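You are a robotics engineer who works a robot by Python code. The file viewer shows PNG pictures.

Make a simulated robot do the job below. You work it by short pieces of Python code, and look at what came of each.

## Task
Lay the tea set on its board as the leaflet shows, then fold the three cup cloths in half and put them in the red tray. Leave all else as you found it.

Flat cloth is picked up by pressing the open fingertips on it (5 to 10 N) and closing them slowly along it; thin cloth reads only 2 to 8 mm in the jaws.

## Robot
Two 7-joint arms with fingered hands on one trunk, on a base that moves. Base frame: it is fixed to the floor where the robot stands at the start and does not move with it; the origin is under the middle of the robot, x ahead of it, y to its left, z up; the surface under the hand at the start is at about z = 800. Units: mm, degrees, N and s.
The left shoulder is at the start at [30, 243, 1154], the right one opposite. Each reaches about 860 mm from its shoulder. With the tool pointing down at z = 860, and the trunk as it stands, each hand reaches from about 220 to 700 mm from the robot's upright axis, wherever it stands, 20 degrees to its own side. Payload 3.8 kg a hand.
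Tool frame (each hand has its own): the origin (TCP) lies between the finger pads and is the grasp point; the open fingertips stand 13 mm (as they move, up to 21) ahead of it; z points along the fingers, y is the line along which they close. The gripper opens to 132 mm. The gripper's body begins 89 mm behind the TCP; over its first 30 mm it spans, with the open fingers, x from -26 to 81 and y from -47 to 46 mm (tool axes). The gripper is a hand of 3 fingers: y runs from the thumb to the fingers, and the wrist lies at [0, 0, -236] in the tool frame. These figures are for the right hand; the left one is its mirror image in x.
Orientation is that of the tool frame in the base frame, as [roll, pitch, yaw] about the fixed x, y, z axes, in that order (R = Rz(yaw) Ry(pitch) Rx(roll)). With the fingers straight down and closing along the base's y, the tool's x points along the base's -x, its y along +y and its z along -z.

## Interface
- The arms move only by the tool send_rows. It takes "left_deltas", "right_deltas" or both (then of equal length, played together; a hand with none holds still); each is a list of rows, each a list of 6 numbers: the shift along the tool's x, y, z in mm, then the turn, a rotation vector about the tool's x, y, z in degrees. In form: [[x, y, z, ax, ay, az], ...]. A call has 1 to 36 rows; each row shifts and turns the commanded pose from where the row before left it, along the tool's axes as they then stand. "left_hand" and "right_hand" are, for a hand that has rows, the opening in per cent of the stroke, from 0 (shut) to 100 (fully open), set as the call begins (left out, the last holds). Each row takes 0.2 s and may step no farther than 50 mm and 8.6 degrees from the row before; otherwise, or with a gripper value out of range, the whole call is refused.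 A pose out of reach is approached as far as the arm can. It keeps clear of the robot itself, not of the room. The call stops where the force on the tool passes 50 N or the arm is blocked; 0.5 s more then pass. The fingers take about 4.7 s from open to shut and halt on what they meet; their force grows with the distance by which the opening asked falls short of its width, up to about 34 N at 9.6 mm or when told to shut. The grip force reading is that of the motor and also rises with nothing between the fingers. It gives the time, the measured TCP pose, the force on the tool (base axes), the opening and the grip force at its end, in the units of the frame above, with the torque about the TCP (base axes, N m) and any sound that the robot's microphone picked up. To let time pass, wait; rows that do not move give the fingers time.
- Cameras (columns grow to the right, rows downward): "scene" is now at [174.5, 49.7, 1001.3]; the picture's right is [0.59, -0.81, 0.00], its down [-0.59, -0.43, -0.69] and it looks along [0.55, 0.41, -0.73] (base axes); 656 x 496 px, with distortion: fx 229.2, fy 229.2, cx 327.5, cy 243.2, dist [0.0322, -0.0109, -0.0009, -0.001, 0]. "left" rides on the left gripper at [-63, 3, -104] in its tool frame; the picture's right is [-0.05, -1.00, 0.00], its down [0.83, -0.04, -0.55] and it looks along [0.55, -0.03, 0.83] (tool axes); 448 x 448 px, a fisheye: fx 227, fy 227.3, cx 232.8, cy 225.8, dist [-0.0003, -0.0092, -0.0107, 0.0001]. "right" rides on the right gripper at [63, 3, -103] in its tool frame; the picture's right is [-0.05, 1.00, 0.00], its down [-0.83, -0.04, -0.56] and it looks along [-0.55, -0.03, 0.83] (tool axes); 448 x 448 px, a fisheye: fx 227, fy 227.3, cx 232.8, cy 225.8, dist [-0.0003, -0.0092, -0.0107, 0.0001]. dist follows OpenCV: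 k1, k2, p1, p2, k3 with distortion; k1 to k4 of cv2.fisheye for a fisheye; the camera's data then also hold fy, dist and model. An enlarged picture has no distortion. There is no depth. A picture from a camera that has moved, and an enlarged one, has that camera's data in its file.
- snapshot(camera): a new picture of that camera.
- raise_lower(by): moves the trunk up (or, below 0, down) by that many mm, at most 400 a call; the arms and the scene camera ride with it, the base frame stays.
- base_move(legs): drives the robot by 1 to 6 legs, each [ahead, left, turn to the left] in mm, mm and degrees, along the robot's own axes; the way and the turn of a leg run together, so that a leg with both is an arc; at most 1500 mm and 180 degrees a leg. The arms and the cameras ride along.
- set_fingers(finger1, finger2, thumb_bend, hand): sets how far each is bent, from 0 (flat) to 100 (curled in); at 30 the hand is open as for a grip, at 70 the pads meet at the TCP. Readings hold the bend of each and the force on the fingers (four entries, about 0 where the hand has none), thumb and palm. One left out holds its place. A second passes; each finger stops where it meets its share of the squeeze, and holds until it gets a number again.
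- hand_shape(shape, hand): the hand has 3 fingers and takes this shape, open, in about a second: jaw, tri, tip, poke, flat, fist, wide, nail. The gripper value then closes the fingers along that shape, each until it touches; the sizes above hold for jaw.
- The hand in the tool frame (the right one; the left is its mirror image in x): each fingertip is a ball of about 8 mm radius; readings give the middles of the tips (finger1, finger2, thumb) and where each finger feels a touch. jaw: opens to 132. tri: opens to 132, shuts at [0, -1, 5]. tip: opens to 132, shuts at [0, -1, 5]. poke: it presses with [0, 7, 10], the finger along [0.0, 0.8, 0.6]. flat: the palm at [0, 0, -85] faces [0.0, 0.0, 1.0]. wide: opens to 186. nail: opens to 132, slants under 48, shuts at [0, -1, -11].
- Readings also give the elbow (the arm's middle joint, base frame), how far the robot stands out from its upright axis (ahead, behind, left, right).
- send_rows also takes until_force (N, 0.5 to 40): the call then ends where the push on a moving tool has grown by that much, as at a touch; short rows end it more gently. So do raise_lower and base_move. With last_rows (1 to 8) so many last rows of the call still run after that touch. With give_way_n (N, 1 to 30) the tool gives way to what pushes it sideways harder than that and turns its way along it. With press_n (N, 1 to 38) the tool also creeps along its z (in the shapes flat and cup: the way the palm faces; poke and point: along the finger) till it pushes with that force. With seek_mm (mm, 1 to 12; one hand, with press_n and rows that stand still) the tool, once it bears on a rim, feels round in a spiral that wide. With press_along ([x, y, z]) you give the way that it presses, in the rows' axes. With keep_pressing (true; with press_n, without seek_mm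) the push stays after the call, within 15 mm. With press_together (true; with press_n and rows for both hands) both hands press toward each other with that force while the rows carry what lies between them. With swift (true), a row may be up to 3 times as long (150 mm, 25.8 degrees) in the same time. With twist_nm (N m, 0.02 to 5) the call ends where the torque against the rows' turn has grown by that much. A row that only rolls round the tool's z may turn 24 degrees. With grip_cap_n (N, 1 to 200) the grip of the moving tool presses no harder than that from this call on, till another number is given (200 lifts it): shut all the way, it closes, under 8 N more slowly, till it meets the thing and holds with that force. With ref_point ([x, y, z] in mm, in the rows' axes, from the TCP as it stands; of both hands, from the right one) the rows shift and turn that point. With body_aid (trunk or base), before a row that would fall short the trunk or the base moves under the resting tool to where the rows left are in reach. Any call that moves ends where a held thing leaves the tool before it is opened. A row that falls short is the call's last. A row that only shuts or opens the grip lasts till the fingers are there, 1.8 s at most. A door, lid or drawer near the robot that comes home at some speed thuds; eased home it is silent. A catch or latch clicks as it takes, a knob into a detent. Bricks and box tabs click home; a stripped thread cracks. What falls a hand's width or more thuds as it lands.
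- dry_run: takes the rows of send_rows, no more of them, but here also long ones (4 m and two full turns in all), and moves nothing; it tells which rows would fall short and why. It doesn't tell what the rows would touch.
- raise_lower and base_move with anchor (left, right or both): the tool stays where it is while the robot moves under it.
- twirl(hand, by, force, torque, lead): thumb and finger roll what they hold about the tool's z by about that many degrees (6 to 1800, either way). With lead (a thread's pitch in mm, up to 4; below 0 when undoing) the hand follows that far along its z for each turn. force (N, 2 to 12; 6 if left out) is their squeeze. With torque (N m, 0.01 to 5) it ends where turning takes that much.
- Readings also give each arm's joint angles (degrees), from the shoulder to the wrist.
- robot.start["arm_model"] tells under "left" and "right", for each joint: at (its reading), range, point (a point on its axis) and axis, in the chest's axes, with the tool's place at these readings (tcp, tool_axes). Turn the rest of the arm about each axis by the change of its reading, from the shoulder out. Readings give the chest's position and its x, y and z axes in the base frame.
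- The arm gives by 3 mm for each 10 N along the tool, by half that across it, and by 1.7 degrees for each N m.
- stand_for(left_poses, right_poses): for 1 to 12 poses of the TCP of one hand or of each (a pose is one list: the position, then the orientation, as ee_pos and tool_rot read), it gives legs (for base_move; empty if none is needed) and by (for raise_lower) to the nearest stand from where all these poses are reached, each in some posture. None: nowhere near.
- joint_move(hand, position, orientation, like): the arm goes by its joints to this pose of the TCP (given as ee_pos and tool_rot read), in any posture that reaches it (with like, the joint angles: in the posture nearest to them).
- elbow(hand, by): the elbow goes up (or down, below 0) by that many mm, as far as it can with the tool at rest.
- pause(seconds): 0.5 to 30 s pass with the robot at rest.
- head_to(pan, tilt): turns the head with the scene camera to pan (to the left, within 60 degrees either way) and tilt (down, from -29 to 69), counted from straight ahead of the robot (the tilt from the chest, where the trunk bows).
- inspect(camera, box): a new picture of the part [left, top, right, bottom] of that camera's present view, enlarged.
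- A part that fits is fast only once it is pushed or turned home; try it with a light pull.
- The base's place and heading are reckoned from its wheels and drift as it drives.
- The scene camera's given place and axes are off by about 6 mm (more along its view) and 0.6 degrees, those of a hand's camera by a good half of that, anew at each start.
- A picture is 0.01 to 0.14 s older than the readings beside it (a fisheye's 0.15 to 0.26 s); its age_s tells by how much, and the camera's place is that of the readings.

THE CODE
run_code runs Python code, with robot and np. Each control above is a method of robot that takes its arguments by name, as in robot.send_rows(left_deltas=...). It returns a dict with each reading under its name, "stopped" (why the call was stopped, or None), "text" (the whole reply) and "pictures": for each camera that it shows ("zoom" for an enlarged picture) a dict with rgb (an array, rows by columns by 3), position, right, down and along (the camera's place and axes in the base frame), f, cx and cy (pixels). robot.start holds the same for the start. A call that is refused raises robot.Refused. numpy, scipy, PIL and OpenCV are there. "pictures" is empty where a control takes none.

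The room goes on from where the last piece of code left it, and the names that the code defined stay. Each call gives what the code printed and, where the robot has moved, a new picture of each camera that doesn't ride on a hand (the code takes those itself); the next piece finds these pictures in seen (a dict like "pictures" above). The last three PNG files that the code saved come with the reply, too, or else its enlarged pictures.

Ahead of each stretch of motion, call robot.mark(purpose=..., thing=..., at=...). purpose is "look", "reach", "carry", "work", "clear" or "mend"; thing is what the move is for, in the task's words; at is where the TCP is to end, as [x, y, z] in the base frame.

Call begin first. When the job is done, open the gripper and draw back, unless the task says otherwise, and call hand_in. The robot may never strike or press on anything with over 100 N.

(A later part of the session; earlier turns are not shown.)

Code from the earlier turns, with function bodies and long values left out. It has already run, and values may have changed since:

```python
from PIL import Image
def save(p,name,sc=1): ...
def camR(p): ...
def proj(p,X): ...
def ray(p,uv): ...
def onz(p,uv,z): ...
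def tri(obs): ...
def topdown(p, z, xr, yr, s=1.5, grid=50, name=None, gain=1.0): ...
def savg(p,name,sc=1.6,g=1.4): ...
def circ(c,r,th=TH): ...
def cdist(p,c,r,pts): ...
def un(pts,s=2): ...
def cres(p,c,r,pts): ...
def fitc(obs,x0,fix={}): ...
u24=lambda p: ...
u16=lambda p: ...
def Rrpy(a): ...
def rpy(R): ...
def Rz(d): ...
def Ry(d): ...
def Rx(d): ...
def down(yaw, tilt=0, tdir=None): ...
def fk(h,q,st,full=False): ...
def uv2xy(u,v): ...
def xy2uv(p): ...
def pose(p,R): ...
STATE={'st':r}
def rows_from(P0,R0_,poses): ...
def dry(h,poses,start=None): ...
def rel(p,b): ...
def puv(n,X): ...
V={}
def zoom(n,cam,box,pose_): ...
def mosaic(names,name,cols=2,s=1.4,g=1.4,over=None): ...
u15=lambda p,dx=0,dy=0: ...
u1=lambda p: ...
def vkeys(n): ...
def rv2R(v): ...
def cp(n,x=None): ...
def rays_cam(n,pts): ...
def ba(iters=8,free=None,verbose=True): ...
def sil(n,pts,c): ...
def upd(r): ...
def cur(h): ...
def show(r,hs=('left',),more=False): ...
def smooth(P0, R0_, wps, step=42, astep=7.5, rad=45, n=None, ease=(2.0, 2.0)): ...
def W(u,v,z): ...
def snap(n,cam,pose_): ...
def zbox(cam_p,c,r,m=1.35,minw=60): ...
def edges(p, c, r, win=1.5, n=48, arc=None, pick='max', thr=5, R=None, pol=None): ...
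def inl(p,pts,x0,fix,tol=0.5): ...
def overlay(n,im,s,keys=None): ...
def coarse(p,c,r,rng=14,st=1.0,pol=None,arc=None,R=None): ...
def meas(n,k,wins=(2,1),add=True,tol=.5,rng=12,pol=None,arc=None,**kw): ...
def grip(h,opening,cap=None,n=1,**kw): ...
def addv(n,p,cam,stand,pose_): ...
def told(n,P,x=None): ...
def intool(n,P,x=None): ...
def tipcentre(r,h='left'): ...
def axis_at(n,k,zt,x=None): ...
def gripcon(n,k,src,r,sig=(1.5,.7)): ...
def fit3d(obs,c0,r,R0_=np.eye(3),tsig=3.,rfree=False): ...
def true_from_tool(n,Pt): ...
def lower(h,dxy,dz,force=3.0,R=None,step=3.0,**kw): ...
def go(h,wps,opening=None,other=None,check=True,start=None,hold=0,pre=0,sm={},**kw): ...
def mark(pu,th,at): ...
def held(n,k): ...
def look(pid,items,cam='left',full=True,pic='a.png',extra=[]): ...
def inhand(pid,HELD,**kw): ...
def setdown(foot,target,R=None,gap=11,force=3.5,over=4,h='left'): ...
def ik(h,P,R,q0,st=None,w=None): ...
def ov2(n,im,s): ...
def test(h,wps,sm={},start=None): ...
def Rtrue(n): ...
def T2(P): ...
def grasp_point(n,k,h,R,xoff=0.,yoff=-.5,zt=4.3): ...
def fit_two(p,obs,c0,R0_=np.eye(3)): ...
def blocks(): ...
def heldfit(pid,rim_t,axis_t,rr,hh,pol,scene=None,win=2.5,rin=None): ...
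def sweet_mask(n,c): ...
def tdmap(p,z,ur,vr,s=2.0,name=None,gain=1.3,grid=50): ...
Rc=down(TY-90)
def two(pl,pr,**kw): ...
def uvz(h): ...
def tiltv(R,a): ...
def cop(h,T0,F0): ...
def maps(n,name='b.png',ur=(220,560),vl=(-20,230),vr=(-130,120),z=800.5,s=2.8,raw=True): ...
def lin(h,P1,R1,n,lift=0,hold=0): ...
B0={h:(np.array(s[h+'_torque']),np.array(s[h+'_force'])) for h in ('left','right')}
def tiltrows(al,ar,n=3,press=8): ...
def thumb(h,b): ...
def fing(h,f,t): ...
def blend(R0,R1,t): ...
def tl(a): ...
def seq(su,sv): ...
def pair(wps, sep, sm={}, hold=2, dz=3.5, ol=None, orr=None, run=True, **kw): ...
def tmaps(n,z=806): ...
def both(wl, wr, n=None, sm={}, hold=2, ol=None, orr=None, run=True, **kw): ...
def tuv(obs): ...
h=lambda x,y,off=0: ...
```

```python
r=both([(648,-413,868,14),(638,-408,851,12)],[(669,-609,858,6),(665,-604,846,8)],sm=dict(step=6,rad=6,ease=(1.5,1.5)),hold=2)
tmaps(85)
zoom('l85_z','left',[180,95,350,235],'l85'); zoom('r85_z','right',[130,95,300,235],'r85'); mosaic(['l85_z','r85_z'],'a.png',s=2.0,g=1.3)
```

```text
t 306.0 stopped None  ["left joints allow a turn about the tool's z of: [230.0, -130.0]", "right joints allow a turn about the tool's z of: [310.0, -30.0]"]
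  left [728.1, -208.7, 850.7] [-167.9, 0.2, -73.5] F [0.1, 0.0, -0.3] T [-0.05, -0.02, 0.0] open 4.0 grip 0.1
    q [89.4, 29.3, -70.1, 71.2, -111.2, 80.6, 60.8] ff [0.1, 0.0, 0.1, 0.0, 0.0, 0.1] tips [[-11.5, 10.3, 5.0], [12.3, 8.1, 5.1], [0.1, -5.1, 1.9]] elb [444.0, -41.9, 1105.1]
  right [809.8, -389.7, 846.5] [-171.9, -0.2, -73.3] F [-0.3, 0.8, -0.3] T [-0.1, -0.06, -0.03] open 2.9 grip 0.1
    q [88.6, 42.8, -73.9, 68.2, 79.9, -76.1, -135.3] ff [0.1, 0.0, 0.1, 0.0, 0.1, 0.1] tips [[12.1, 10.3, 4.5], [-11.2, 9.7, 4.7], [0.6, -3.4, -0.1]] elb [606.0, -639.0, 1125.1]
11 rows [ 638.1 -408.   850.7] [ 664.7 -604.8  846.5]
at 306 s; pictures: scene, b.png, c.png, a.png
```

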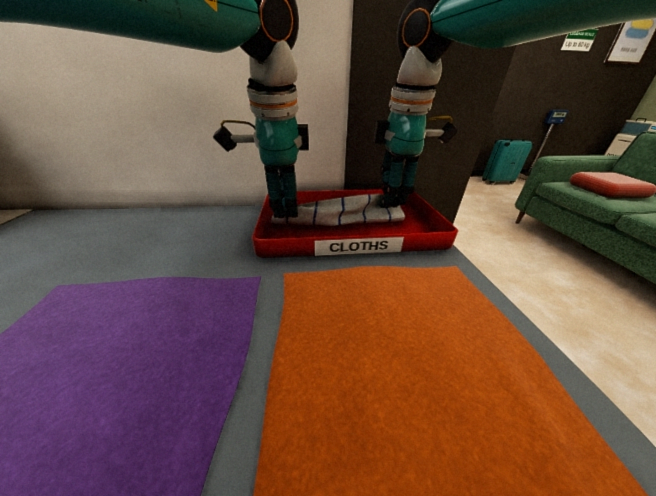

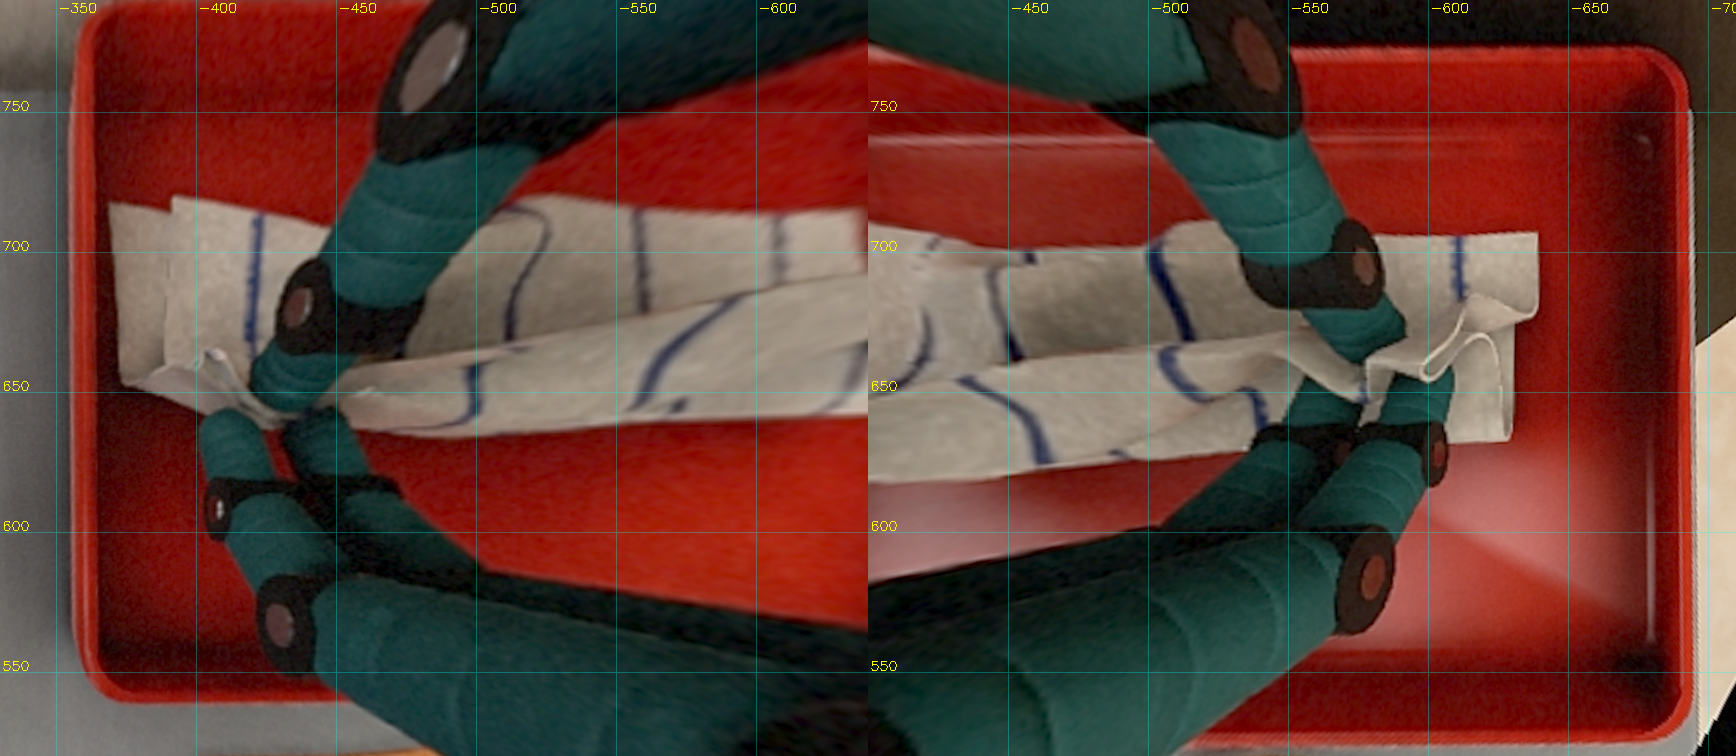

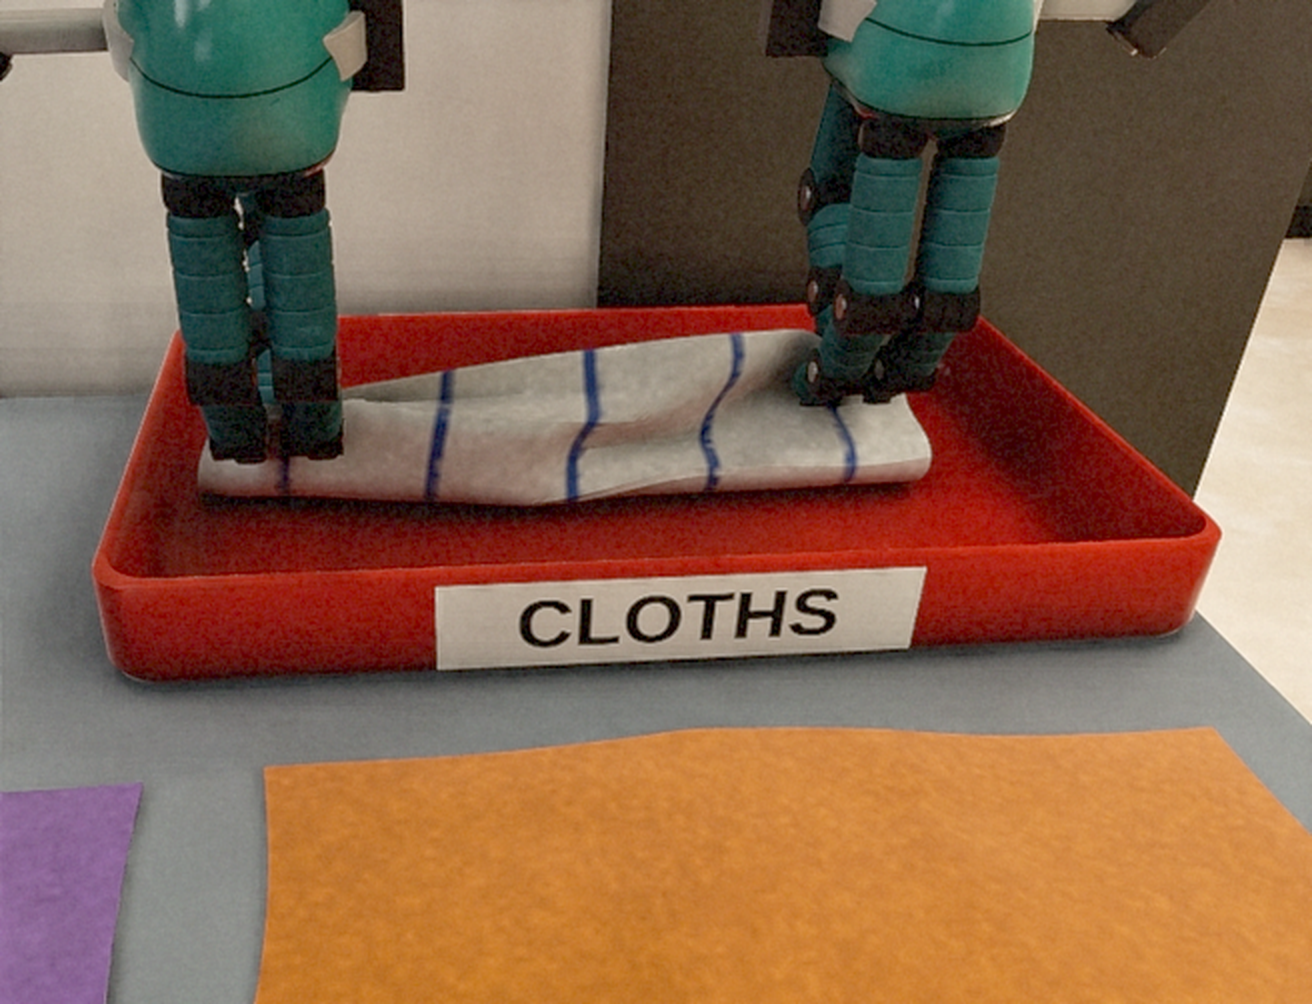

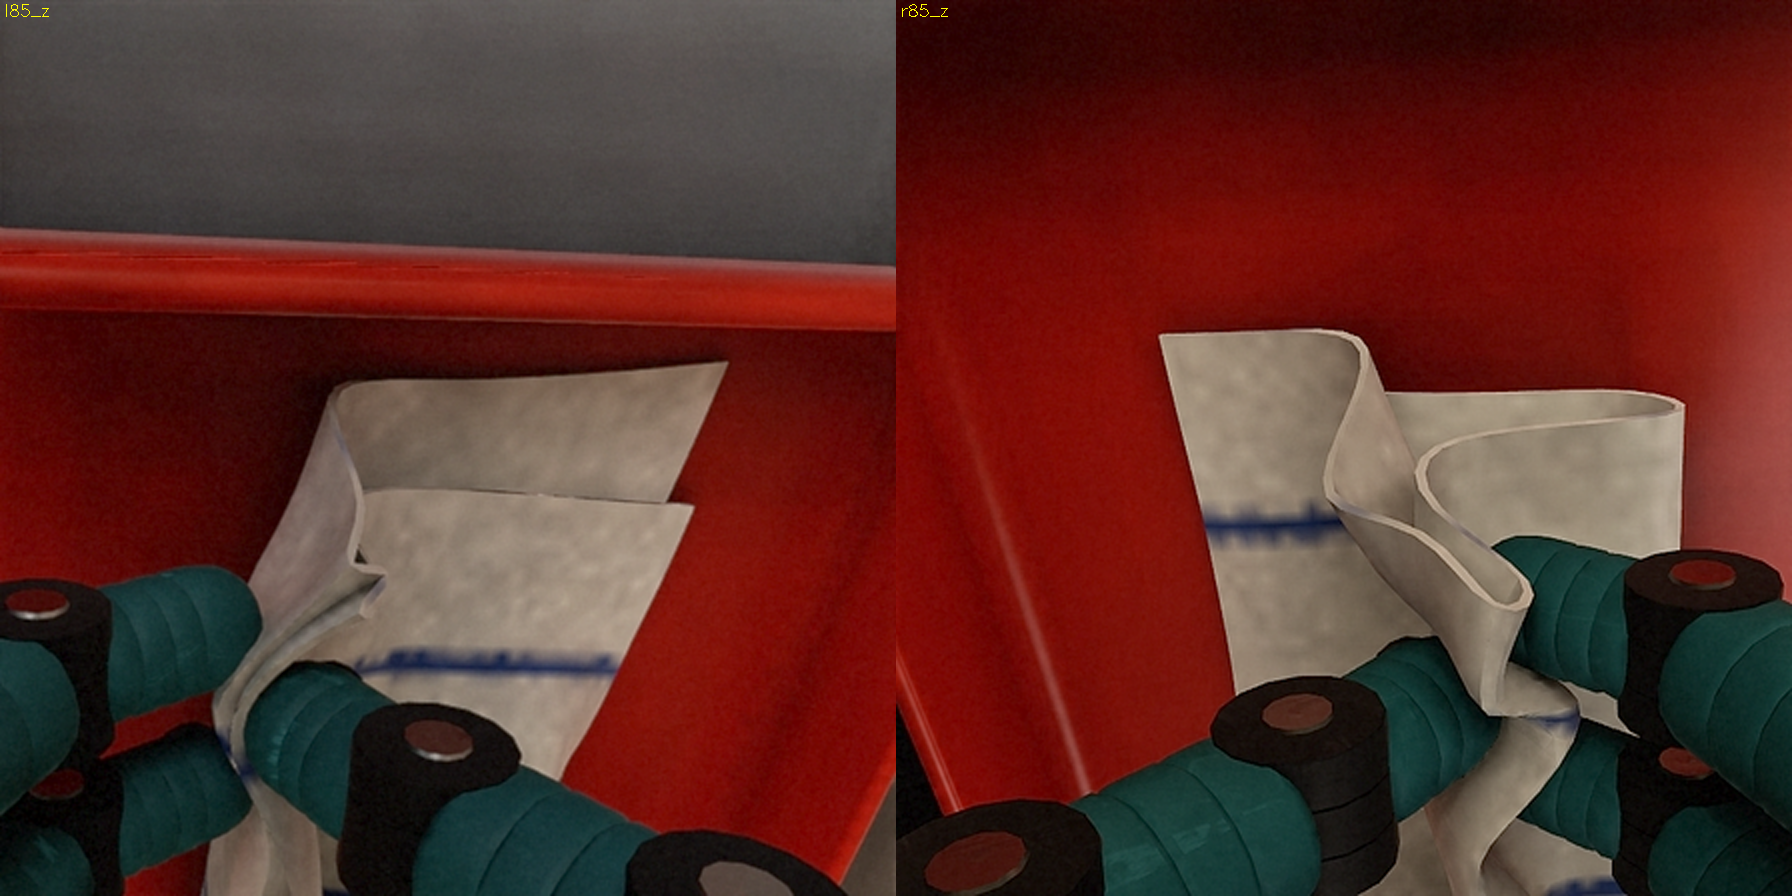

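```python
r=both([(624,-409,845,10)],[(656,-605.5,843,8)],n=3,hold=0)
mark('clear','striped cup cloth',W(604,-409,852))
r=both([(612,-409,846,8),(602,-409,850,6)],[(638,-607,843,7),(612,-608,843,6)],n=10,sm=dict(ease=(2,2)),hold=3,ol=32,orr=36)
tmaps(86)
```

```text
t 307.1 stopped None  ["left joints allow a turn about the tool's z of: [230.0, -130.0]", "right joints allow a turn about the tool's z of: [310.0, -40.0]"]
  left [714.4, -213.8, 845.4] [-170.1, 0.1, -73.5] F [0.1, -0.2, 0.0] T [-0.01, -0.02, 0.0] open 4.0 grip 0.0
    q [88.7, 29.5, -69.9, 72.7, -109.9, 81.8, 61.6] ff [0.0, 0.0, 0.0, 0.0, 0.1, 0.1] tips [[-11.5, 10.3, 5.0], [12.3, 8.1, 5.1], [0.1, -5.1, 1.9]] elb [443.0, -38.8, 1102.0]
  right [801.4, -392.3, 842.5] [-171.9, -0.2, -73.3] F [-0.1, 1.1, -0.3] T [-0.15, 0.0, -0.03] open 2.9 grip 0.1
    q [87.8, 44.0, -74.0, 71.3, 79.3, -75.9, -133.4] ff [0.1, 0.0, 0.1, 0.0, 0.0, 0.1] tips [[12.1, 10.3, 4.5], [-11.2, 9.7, 4.7], [0.6, -3.4, -0.1]] elb [605.9, -647.0, 1123.1]
3 rows [ 623.5 -409.   845.4] [ 655.9 -604.9  842.5]
t 309.8 stopped None  ["left joints allow a turn about the tool's z of: [230.0, -130.0]", "right joints allow a turn about the tool's z of: [320.0, -40.0]"]
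  left [693.9, -219.6, 849.8] [-174.2, 0.1, -73.3] F [0.2, -0.1, 0.3] T [0.01, 0.02, 0.01] open 32.8 grip 0.0
    q [88.6, 30.2, -69.0, 74.6, -106.5, 85.0, 62.3] ff [0.0, 0.0, 0.0, 0.0, 0.1, 0.1] tips [[-11.4, 23.8, 5.3], [11.6, 23.7, 4.9], [-0.4, -24.7, 3.8]] elb [440.9, -35.9, 1103.0]
  right [760.6, -407.9, 842.9] [-173.9, 0.0, -73.4] F [-0.2, 0.8, -0.5] T [-0.13, -0.05, -0.02] open 36.0 grip 0.0
    q [86.7, 49.4, -74.9, 83.1, 80.3, -76.9, -127.0] ff [0.1, 0.1, 0.0, 0.0, 0.1, 0.0] tips [[11.7, 26.1, 4.4], [-11.5, 26.0, 4.6], [0.0, -26.3, 3.5]] elb [602.0, -678.0, 1129.0]
13 rows [ 602.2 -408.7  849.8] [ 612.4 -608.2  842.9]
at 310 s; pictures: scene, a.png, b.png, c.png
```

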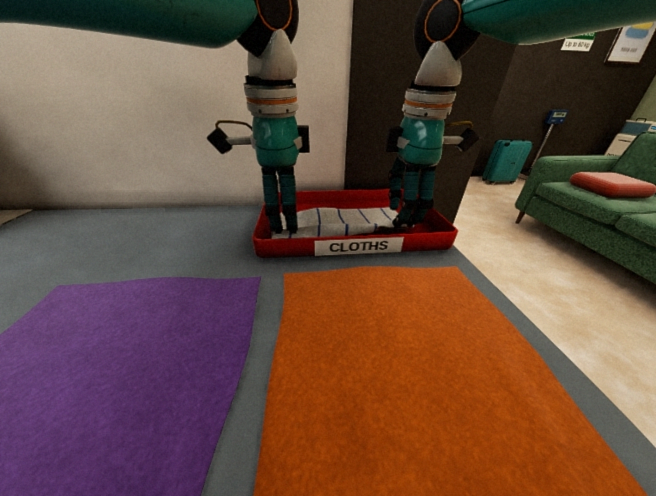

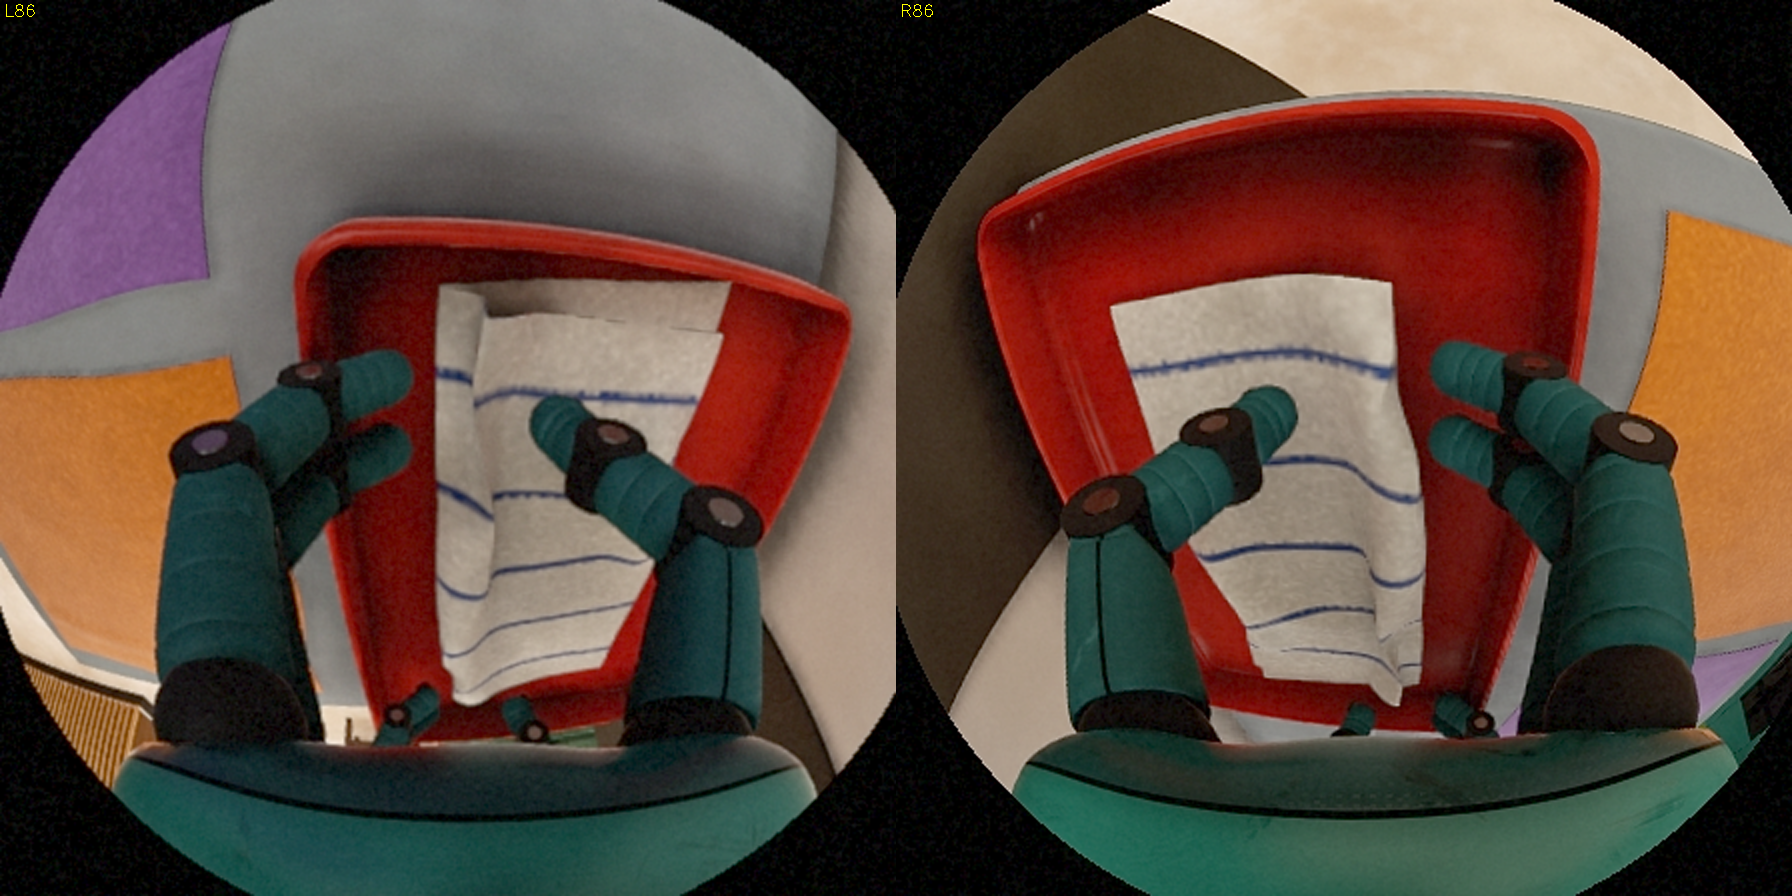

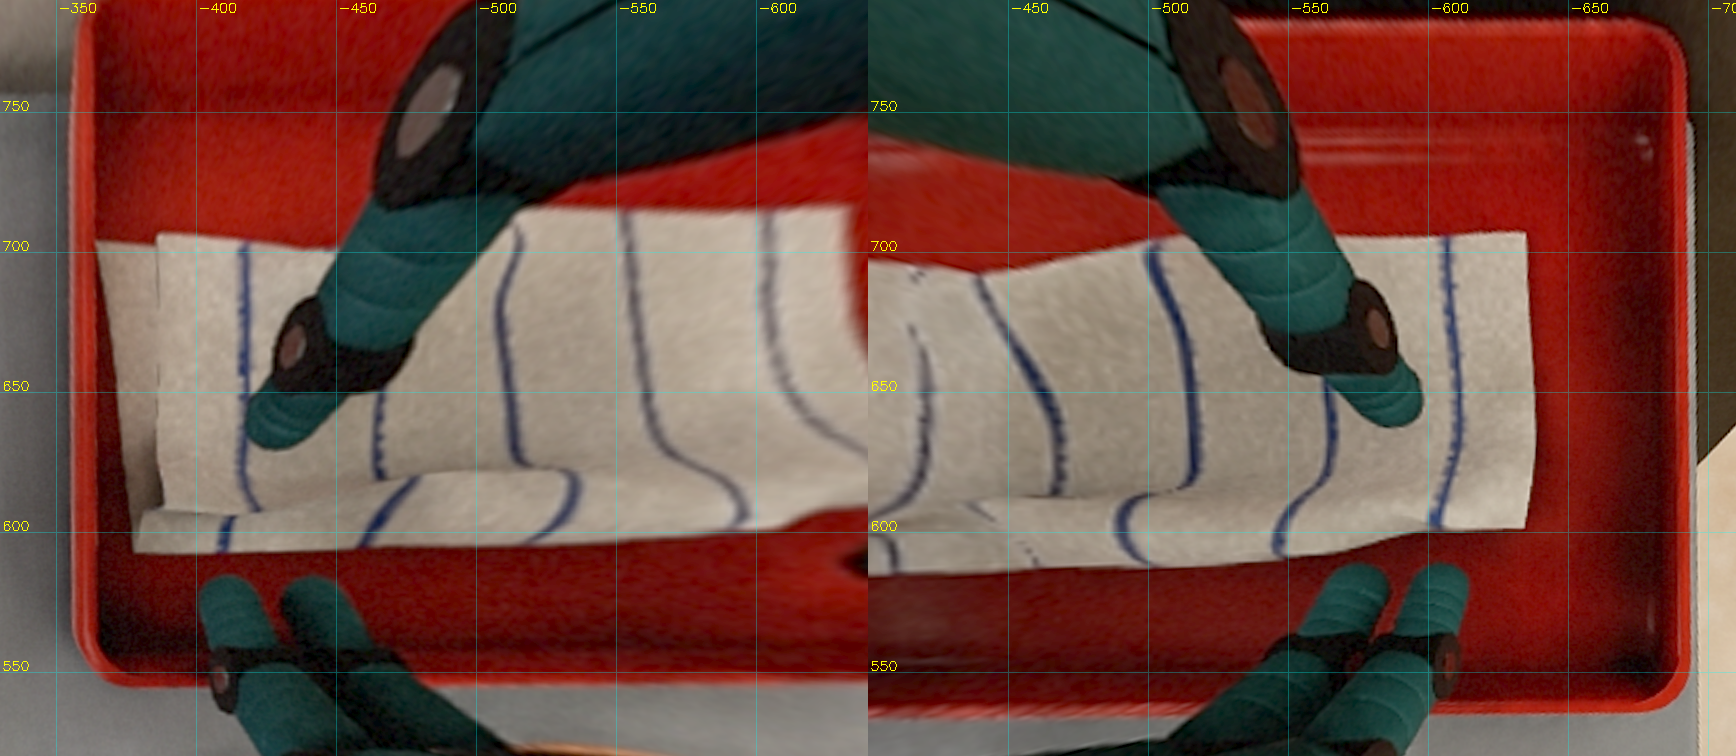

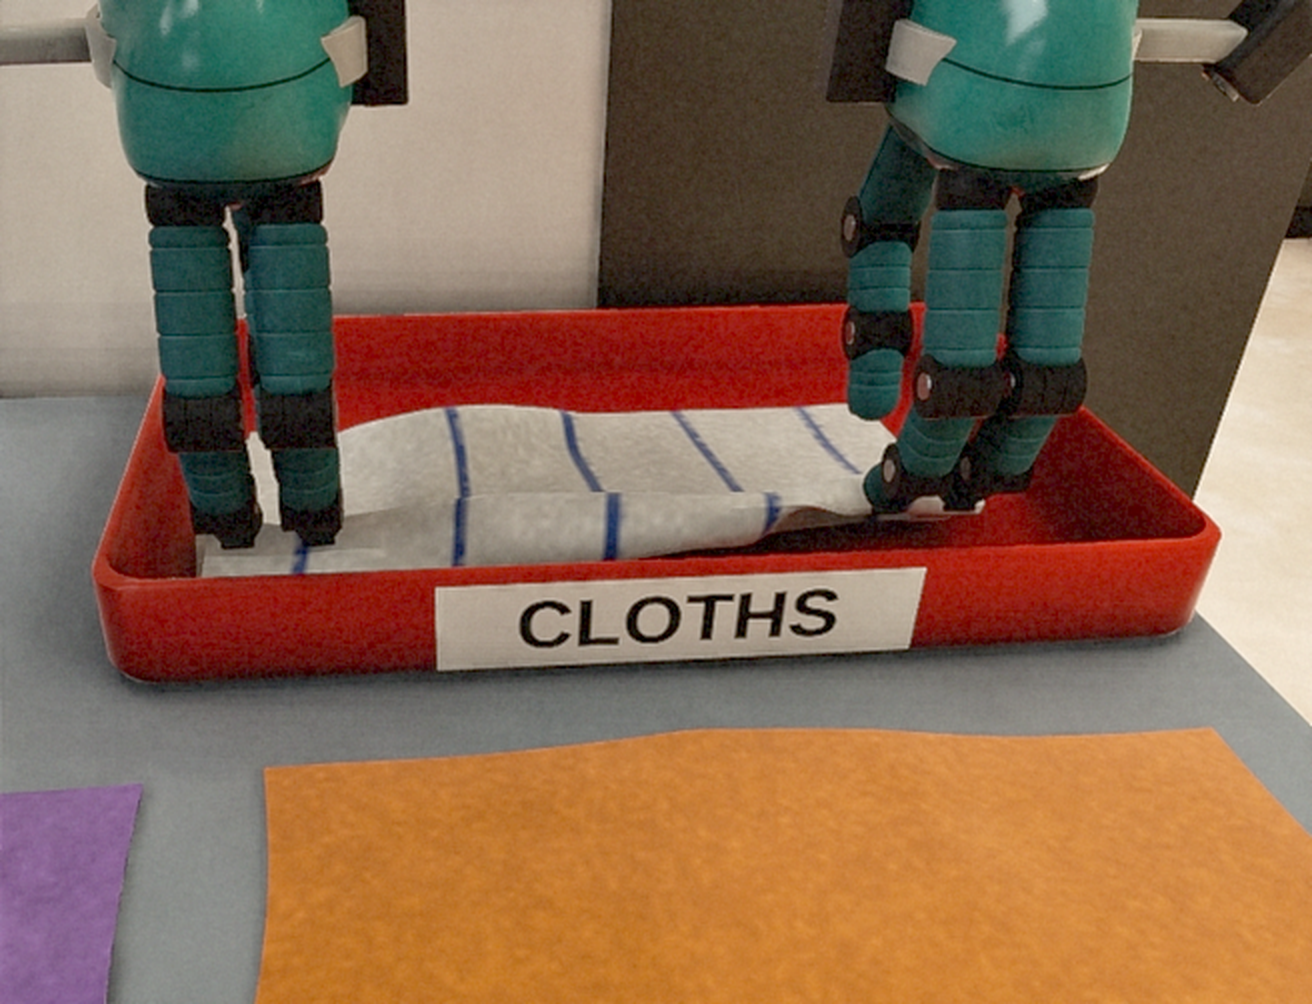

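```python
mark('reach','purple cup cloth',W(372,-141,816))
r=both([(604,-408,885,6),(520,-300,905,3),(385,-155,880,-1),(372,-141,846,-1.6)],[(612,-608,882,6),(520,-505,902,3),(380,-362,877,-1),(368,-348,842,-2.0)],sm=dict(step=34,rad=40,ease=(2,3)),hold=2,ol=90,orr=90)
def maps(n,vl,vr,name='b.png',ur=(220,560),z=800.5,s=2.8,raw=True):
    snap('L%d'%n,'left','l%d'%n); snap('R%d'%n,'right','r%d'%n)
    if raw: mosaic(['L%d'%n,'R%d'%n],'a.png',s=2.0)
    a=tdmap(cp('L%d'%n),z,ur,vl,s=s); b=tdmap(cp('R%d'%n),z,ur,vr,s=s)
    Image.fromarray(np.hstack([a,b])).save(name)
VP=((-320,-70),(-420,-170))
maps(87,*VP)
zoom('s87_t','scene',[235,160,475,290],'s73'); savg(V['s87_t']['p'],'c.png',2.0,g=1.7)
```

```text
t 313.3 stopped None  ["left joints allow a turn about the tool's z of: [230.0, -110.0]", "right joints allow a turn about the tool's z of: [260.0, -90.0]"]
  left [396.4, -28.9, 845.0] [178.7, -0.1, -73.3] F [-0.1, 0.2, 0.1] T [-0.04, -0.04, 0.02] open 87.8 grip 0.0
    q [59.5, 88.1, -60.7, 133.4, -99.6, 75.4, 62.0] ff [0.1, 0.0, 0.0, 0.0, 0.0, 0.0] tips [[-11.6, 52.6, 4.9], [12.1, 52.8, 4.9], [-0.2, -54.1, 5.5]] elb [181.1, 157.2, 1164.9]
  right [452.2, -227.5, 844.5] [177.7, 0.0, -73.6] F [0.0, 0.8, -0.1] T [-0.14, 0.0, 0.0] open 88.6 grip 0.1
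    q [93.8, 17.6, -79.1, 100.7, 80.7, -85.5, -77.7] ff [0.0, 0.1, 0.1, 0.2, 0.0, 0.0] tips [[11.6, 53.3, 4.9], [-12.1, 53.4, 4.5], [-0.5, -53.9, 5.0]] elb [579.9, -499.0, 1106.9]
17 rows [ 371.6 -140.9  845. ] [ 368.4 -347.2  844.5]
at 313 s; pictures: scene, a.png, b.png, c.png
```

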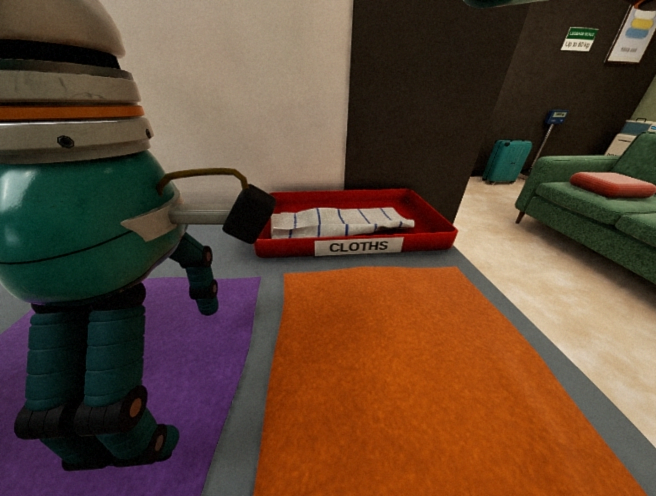

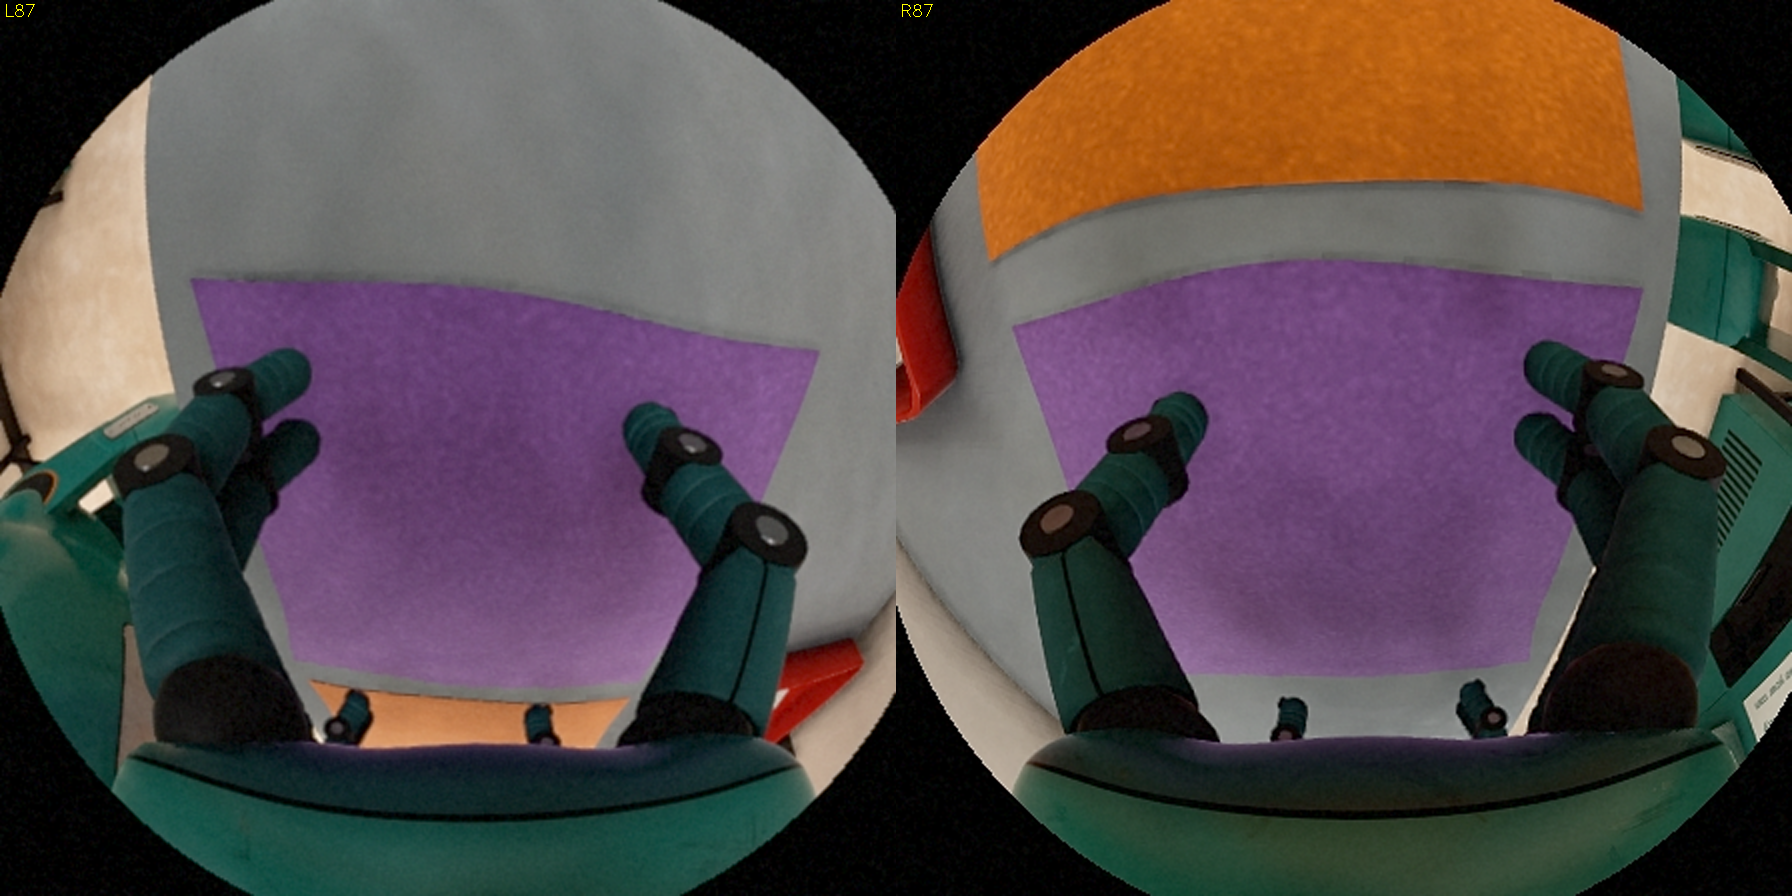

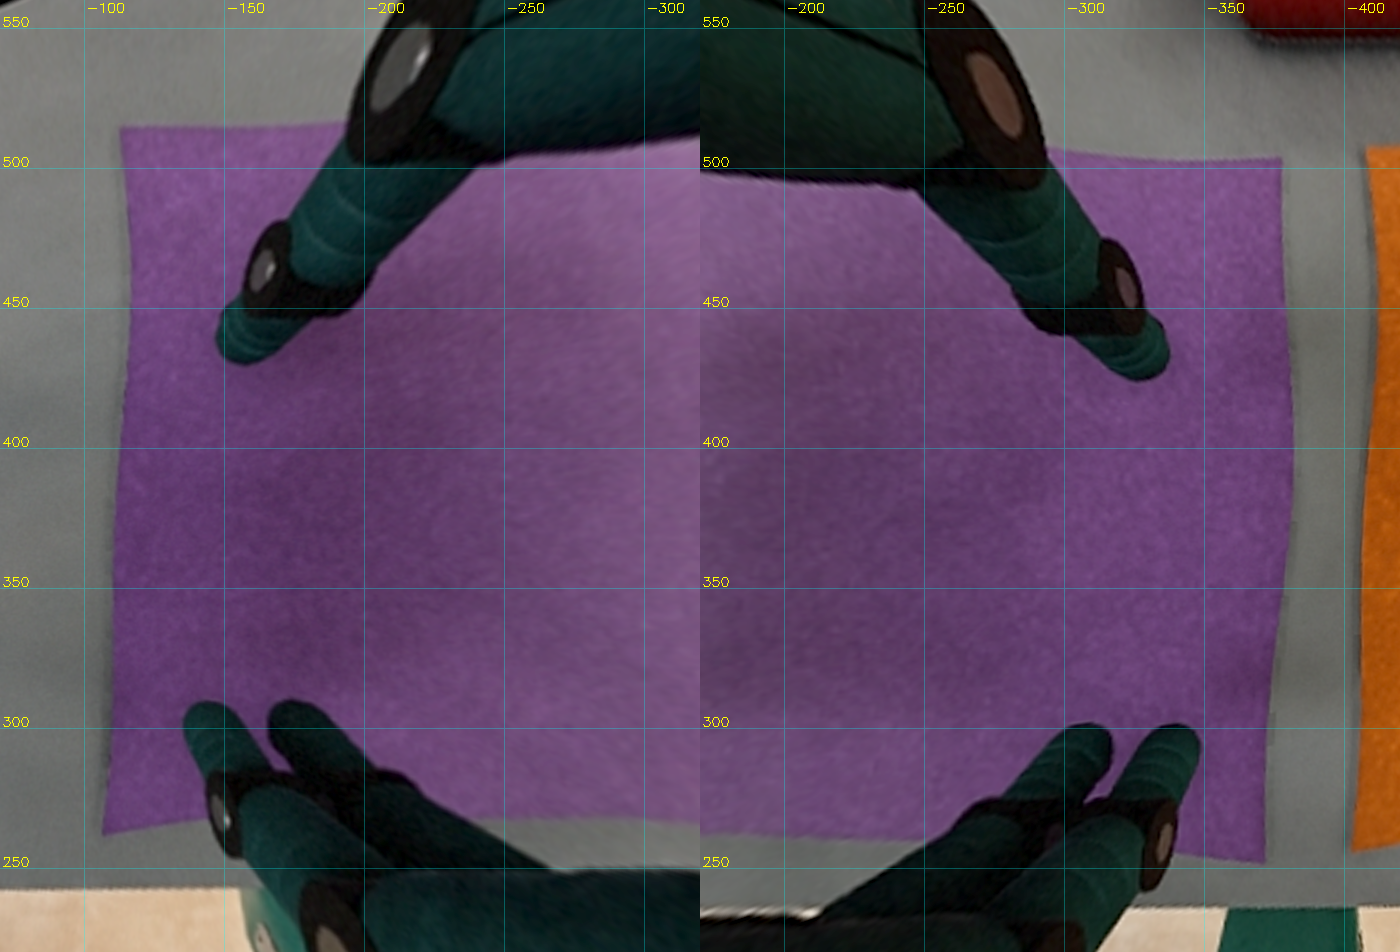

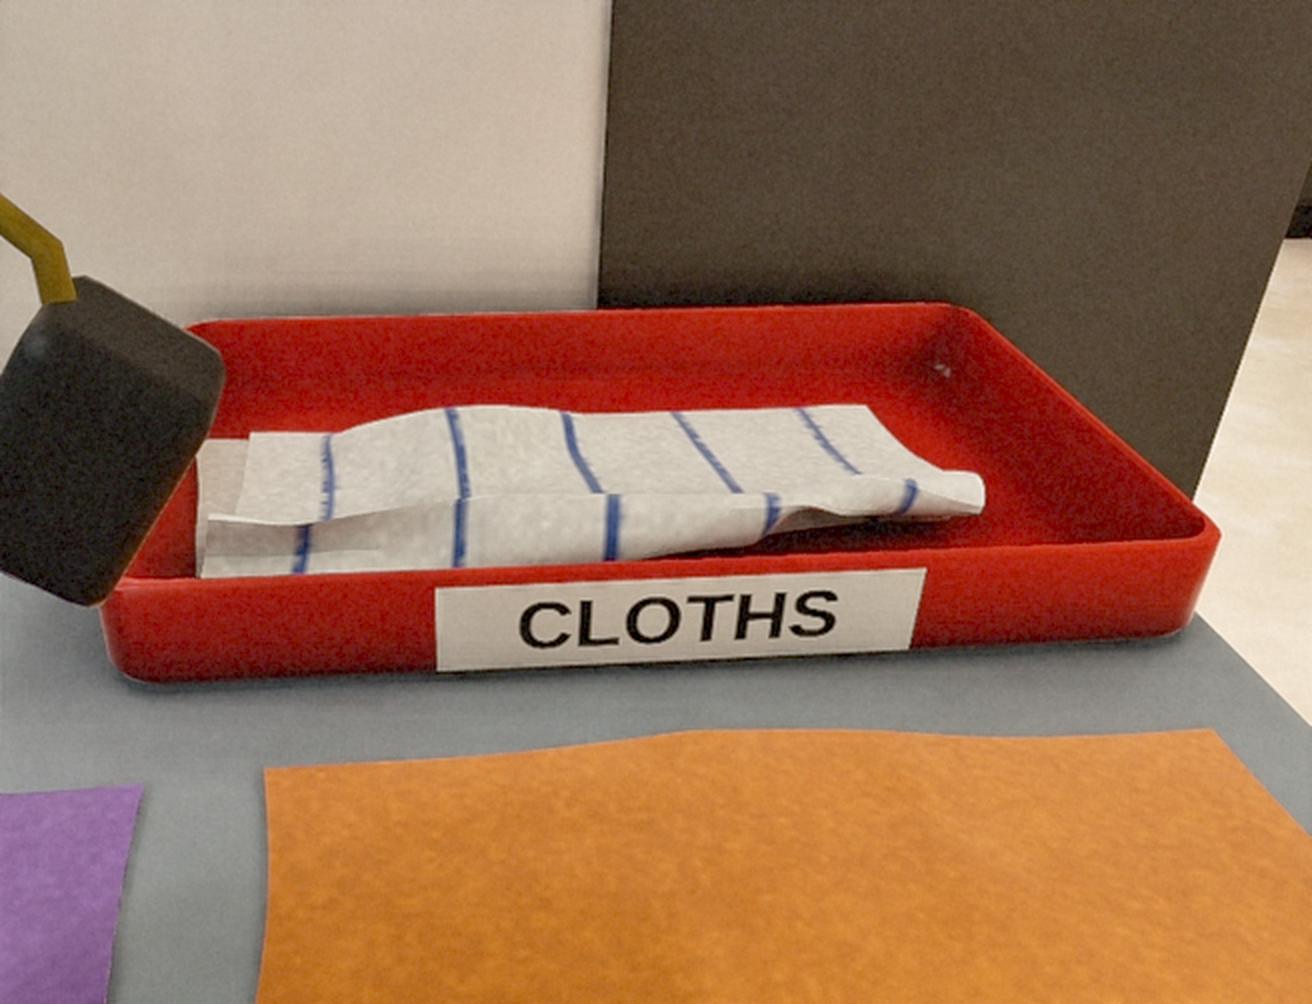

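```python
def fing(h,f,t):
    r=upd(robot.set_fingers(finger1=f,finger2=f,thumb_bend=t,hand=h)); print(h,r['stopped'],r[h+'_bend'],r[h+'_fingertips'],'F',r[h+'_force'],uvz(h)); return r
fing('left',70,44); fing('right',70,43.5)
def setdown(gl,gr,al=1.6,ar=2.1):
    global B0
    s=STATE['st']; B0={h:(np.array(s[h+'_torque']),np.array(s[h+'_force'])) for h in ('left','right')}
    r=two(lin('left',W(*gl,818.5),tiltv(Rc,al),4),lin('right',W(*gr,815),tiltv(Rc,ar),4))
    Z=[[0]*6]*5
    r=upd(robot.send_rows(left_deltas=Z,right_deltas=Z,press_n=8)); show(r,('left','right')); print(uvz('left'),uvz('right'),[cop(h,*B0[h]) for h in B0])
mark('work','purple cup cloth',W(371.5,-141,815))
setdown((371.5,-141),(364.5,-350))
maps(88,*VP)
```

```text
left None [69.0, 69.0, 45.0] [[-11.3, 8.9, 6.4], [11.4, 8.5, 6.3], [-0.2, -51.8, 5.3]] F [0.3, 0.5, 0.0] [ 371.9 -141.2  845.1]
right None [69.0, 69.0, 45.0] [[11.8, 9.0, 6.0], [-11.2, 8.6, 6.1], [-0.5, -53.9, 5.0]] F [0.0, 0.9, -0.1] [ 368.4 -347.3  844.6]
t 317.1 stopped None  ["left joints allow a turn about the tool's z of: [230.0, -110.0]", "right joints allow a turn about the tool's z of: [260.0, -90.0]"]
  left [396.4, -29.2, 818.2] [178.1, 0.0, -73.4] F [-0.1, 0.3, -0.2] T [-0.06, -0.03, 0.01] open 46.8 grip 0.1
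    q [58.9, 85.9, -64.4, 131.5, -103.2, 73.3, 62.3] ff [0.0, 0.1, 0.0, 0.0, 0.0, 0.0] tips [[-11.9, 8.1, 4.3], [11.5, 7.6, 5.3], [-0.2, -51.8, 5.3]] elb [188.0, 156.1, 1151.0]
  right [449.5, -231.1, 814.7] [177.7, 0.1, -73.6] F [-0.3, 0.7, -0.1] T [-0.13, -0.06, -0.01] open 47.9 grip 0.1
    q [91.3, 17.0, -81.6, 100.2, 77.6, -83.5, -77.6] ff [0.1, 0.0, 0.0, 0.0, 0.0, 0.0] tips [[12.9, 7.8, 4.9], [-12.0, 8.3, 4.4], [-0.5, -53.9, 5.0]] elb [577.1, -501.0, 1088.9]
t 318.3 stopped None  ["left joints allow a turn about the tool's z of: [230.0, -110.0]", "right joints allow a turn about the tool's z of: [260.0, -90.0]"]
  left [396.1, -29.2, 815.5] [178.7, 0.1, -73.3] F [-1.7, 0.5, 9.7] T [0.17, -0.21, 0.04] open 46.8 grip 0.0
    q [58.4, 85.7, -64.5, 131.6, -104.4, 73.0, 62.8] ff [0.0, 0.0, 0.1, 0.0, 0.1, 0.1] tips [[-11.9, 8.1, 4.3], [11.5, 7.6, 5.3], [0.0, -51.6, 4.6]] elb [188.0, 156.0, 1149.0]
  right [448.7, -231.1, 812.2] [178.1, 0.1, -73.7] F [0.0, 0.3, 7.9] T [-0.14, -0.31, -0.01] open 47.9 grip 0.1
    q [91.2, 16.8, -81.9, 100.2, 76.9, -83.4, -77.3] ff [0.0, 0.0, 0.0, 0.0, 0.0, 0.1] tips [[12.9, 7.8, 4.9], [-12.0, 8.3, 4.4], [-0.5, -54.3, 4.1]] elb [576.0, -500.0, 1088.1]
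[ 371.2 -141.1  815.5] [ 364.  -349.7  812.2] ['Fz 9.9 cop u 28 v 17', 'Fz 8.0 cop u 37 v -11']
at 318 s; pictures: scene, a.png, b.png
```

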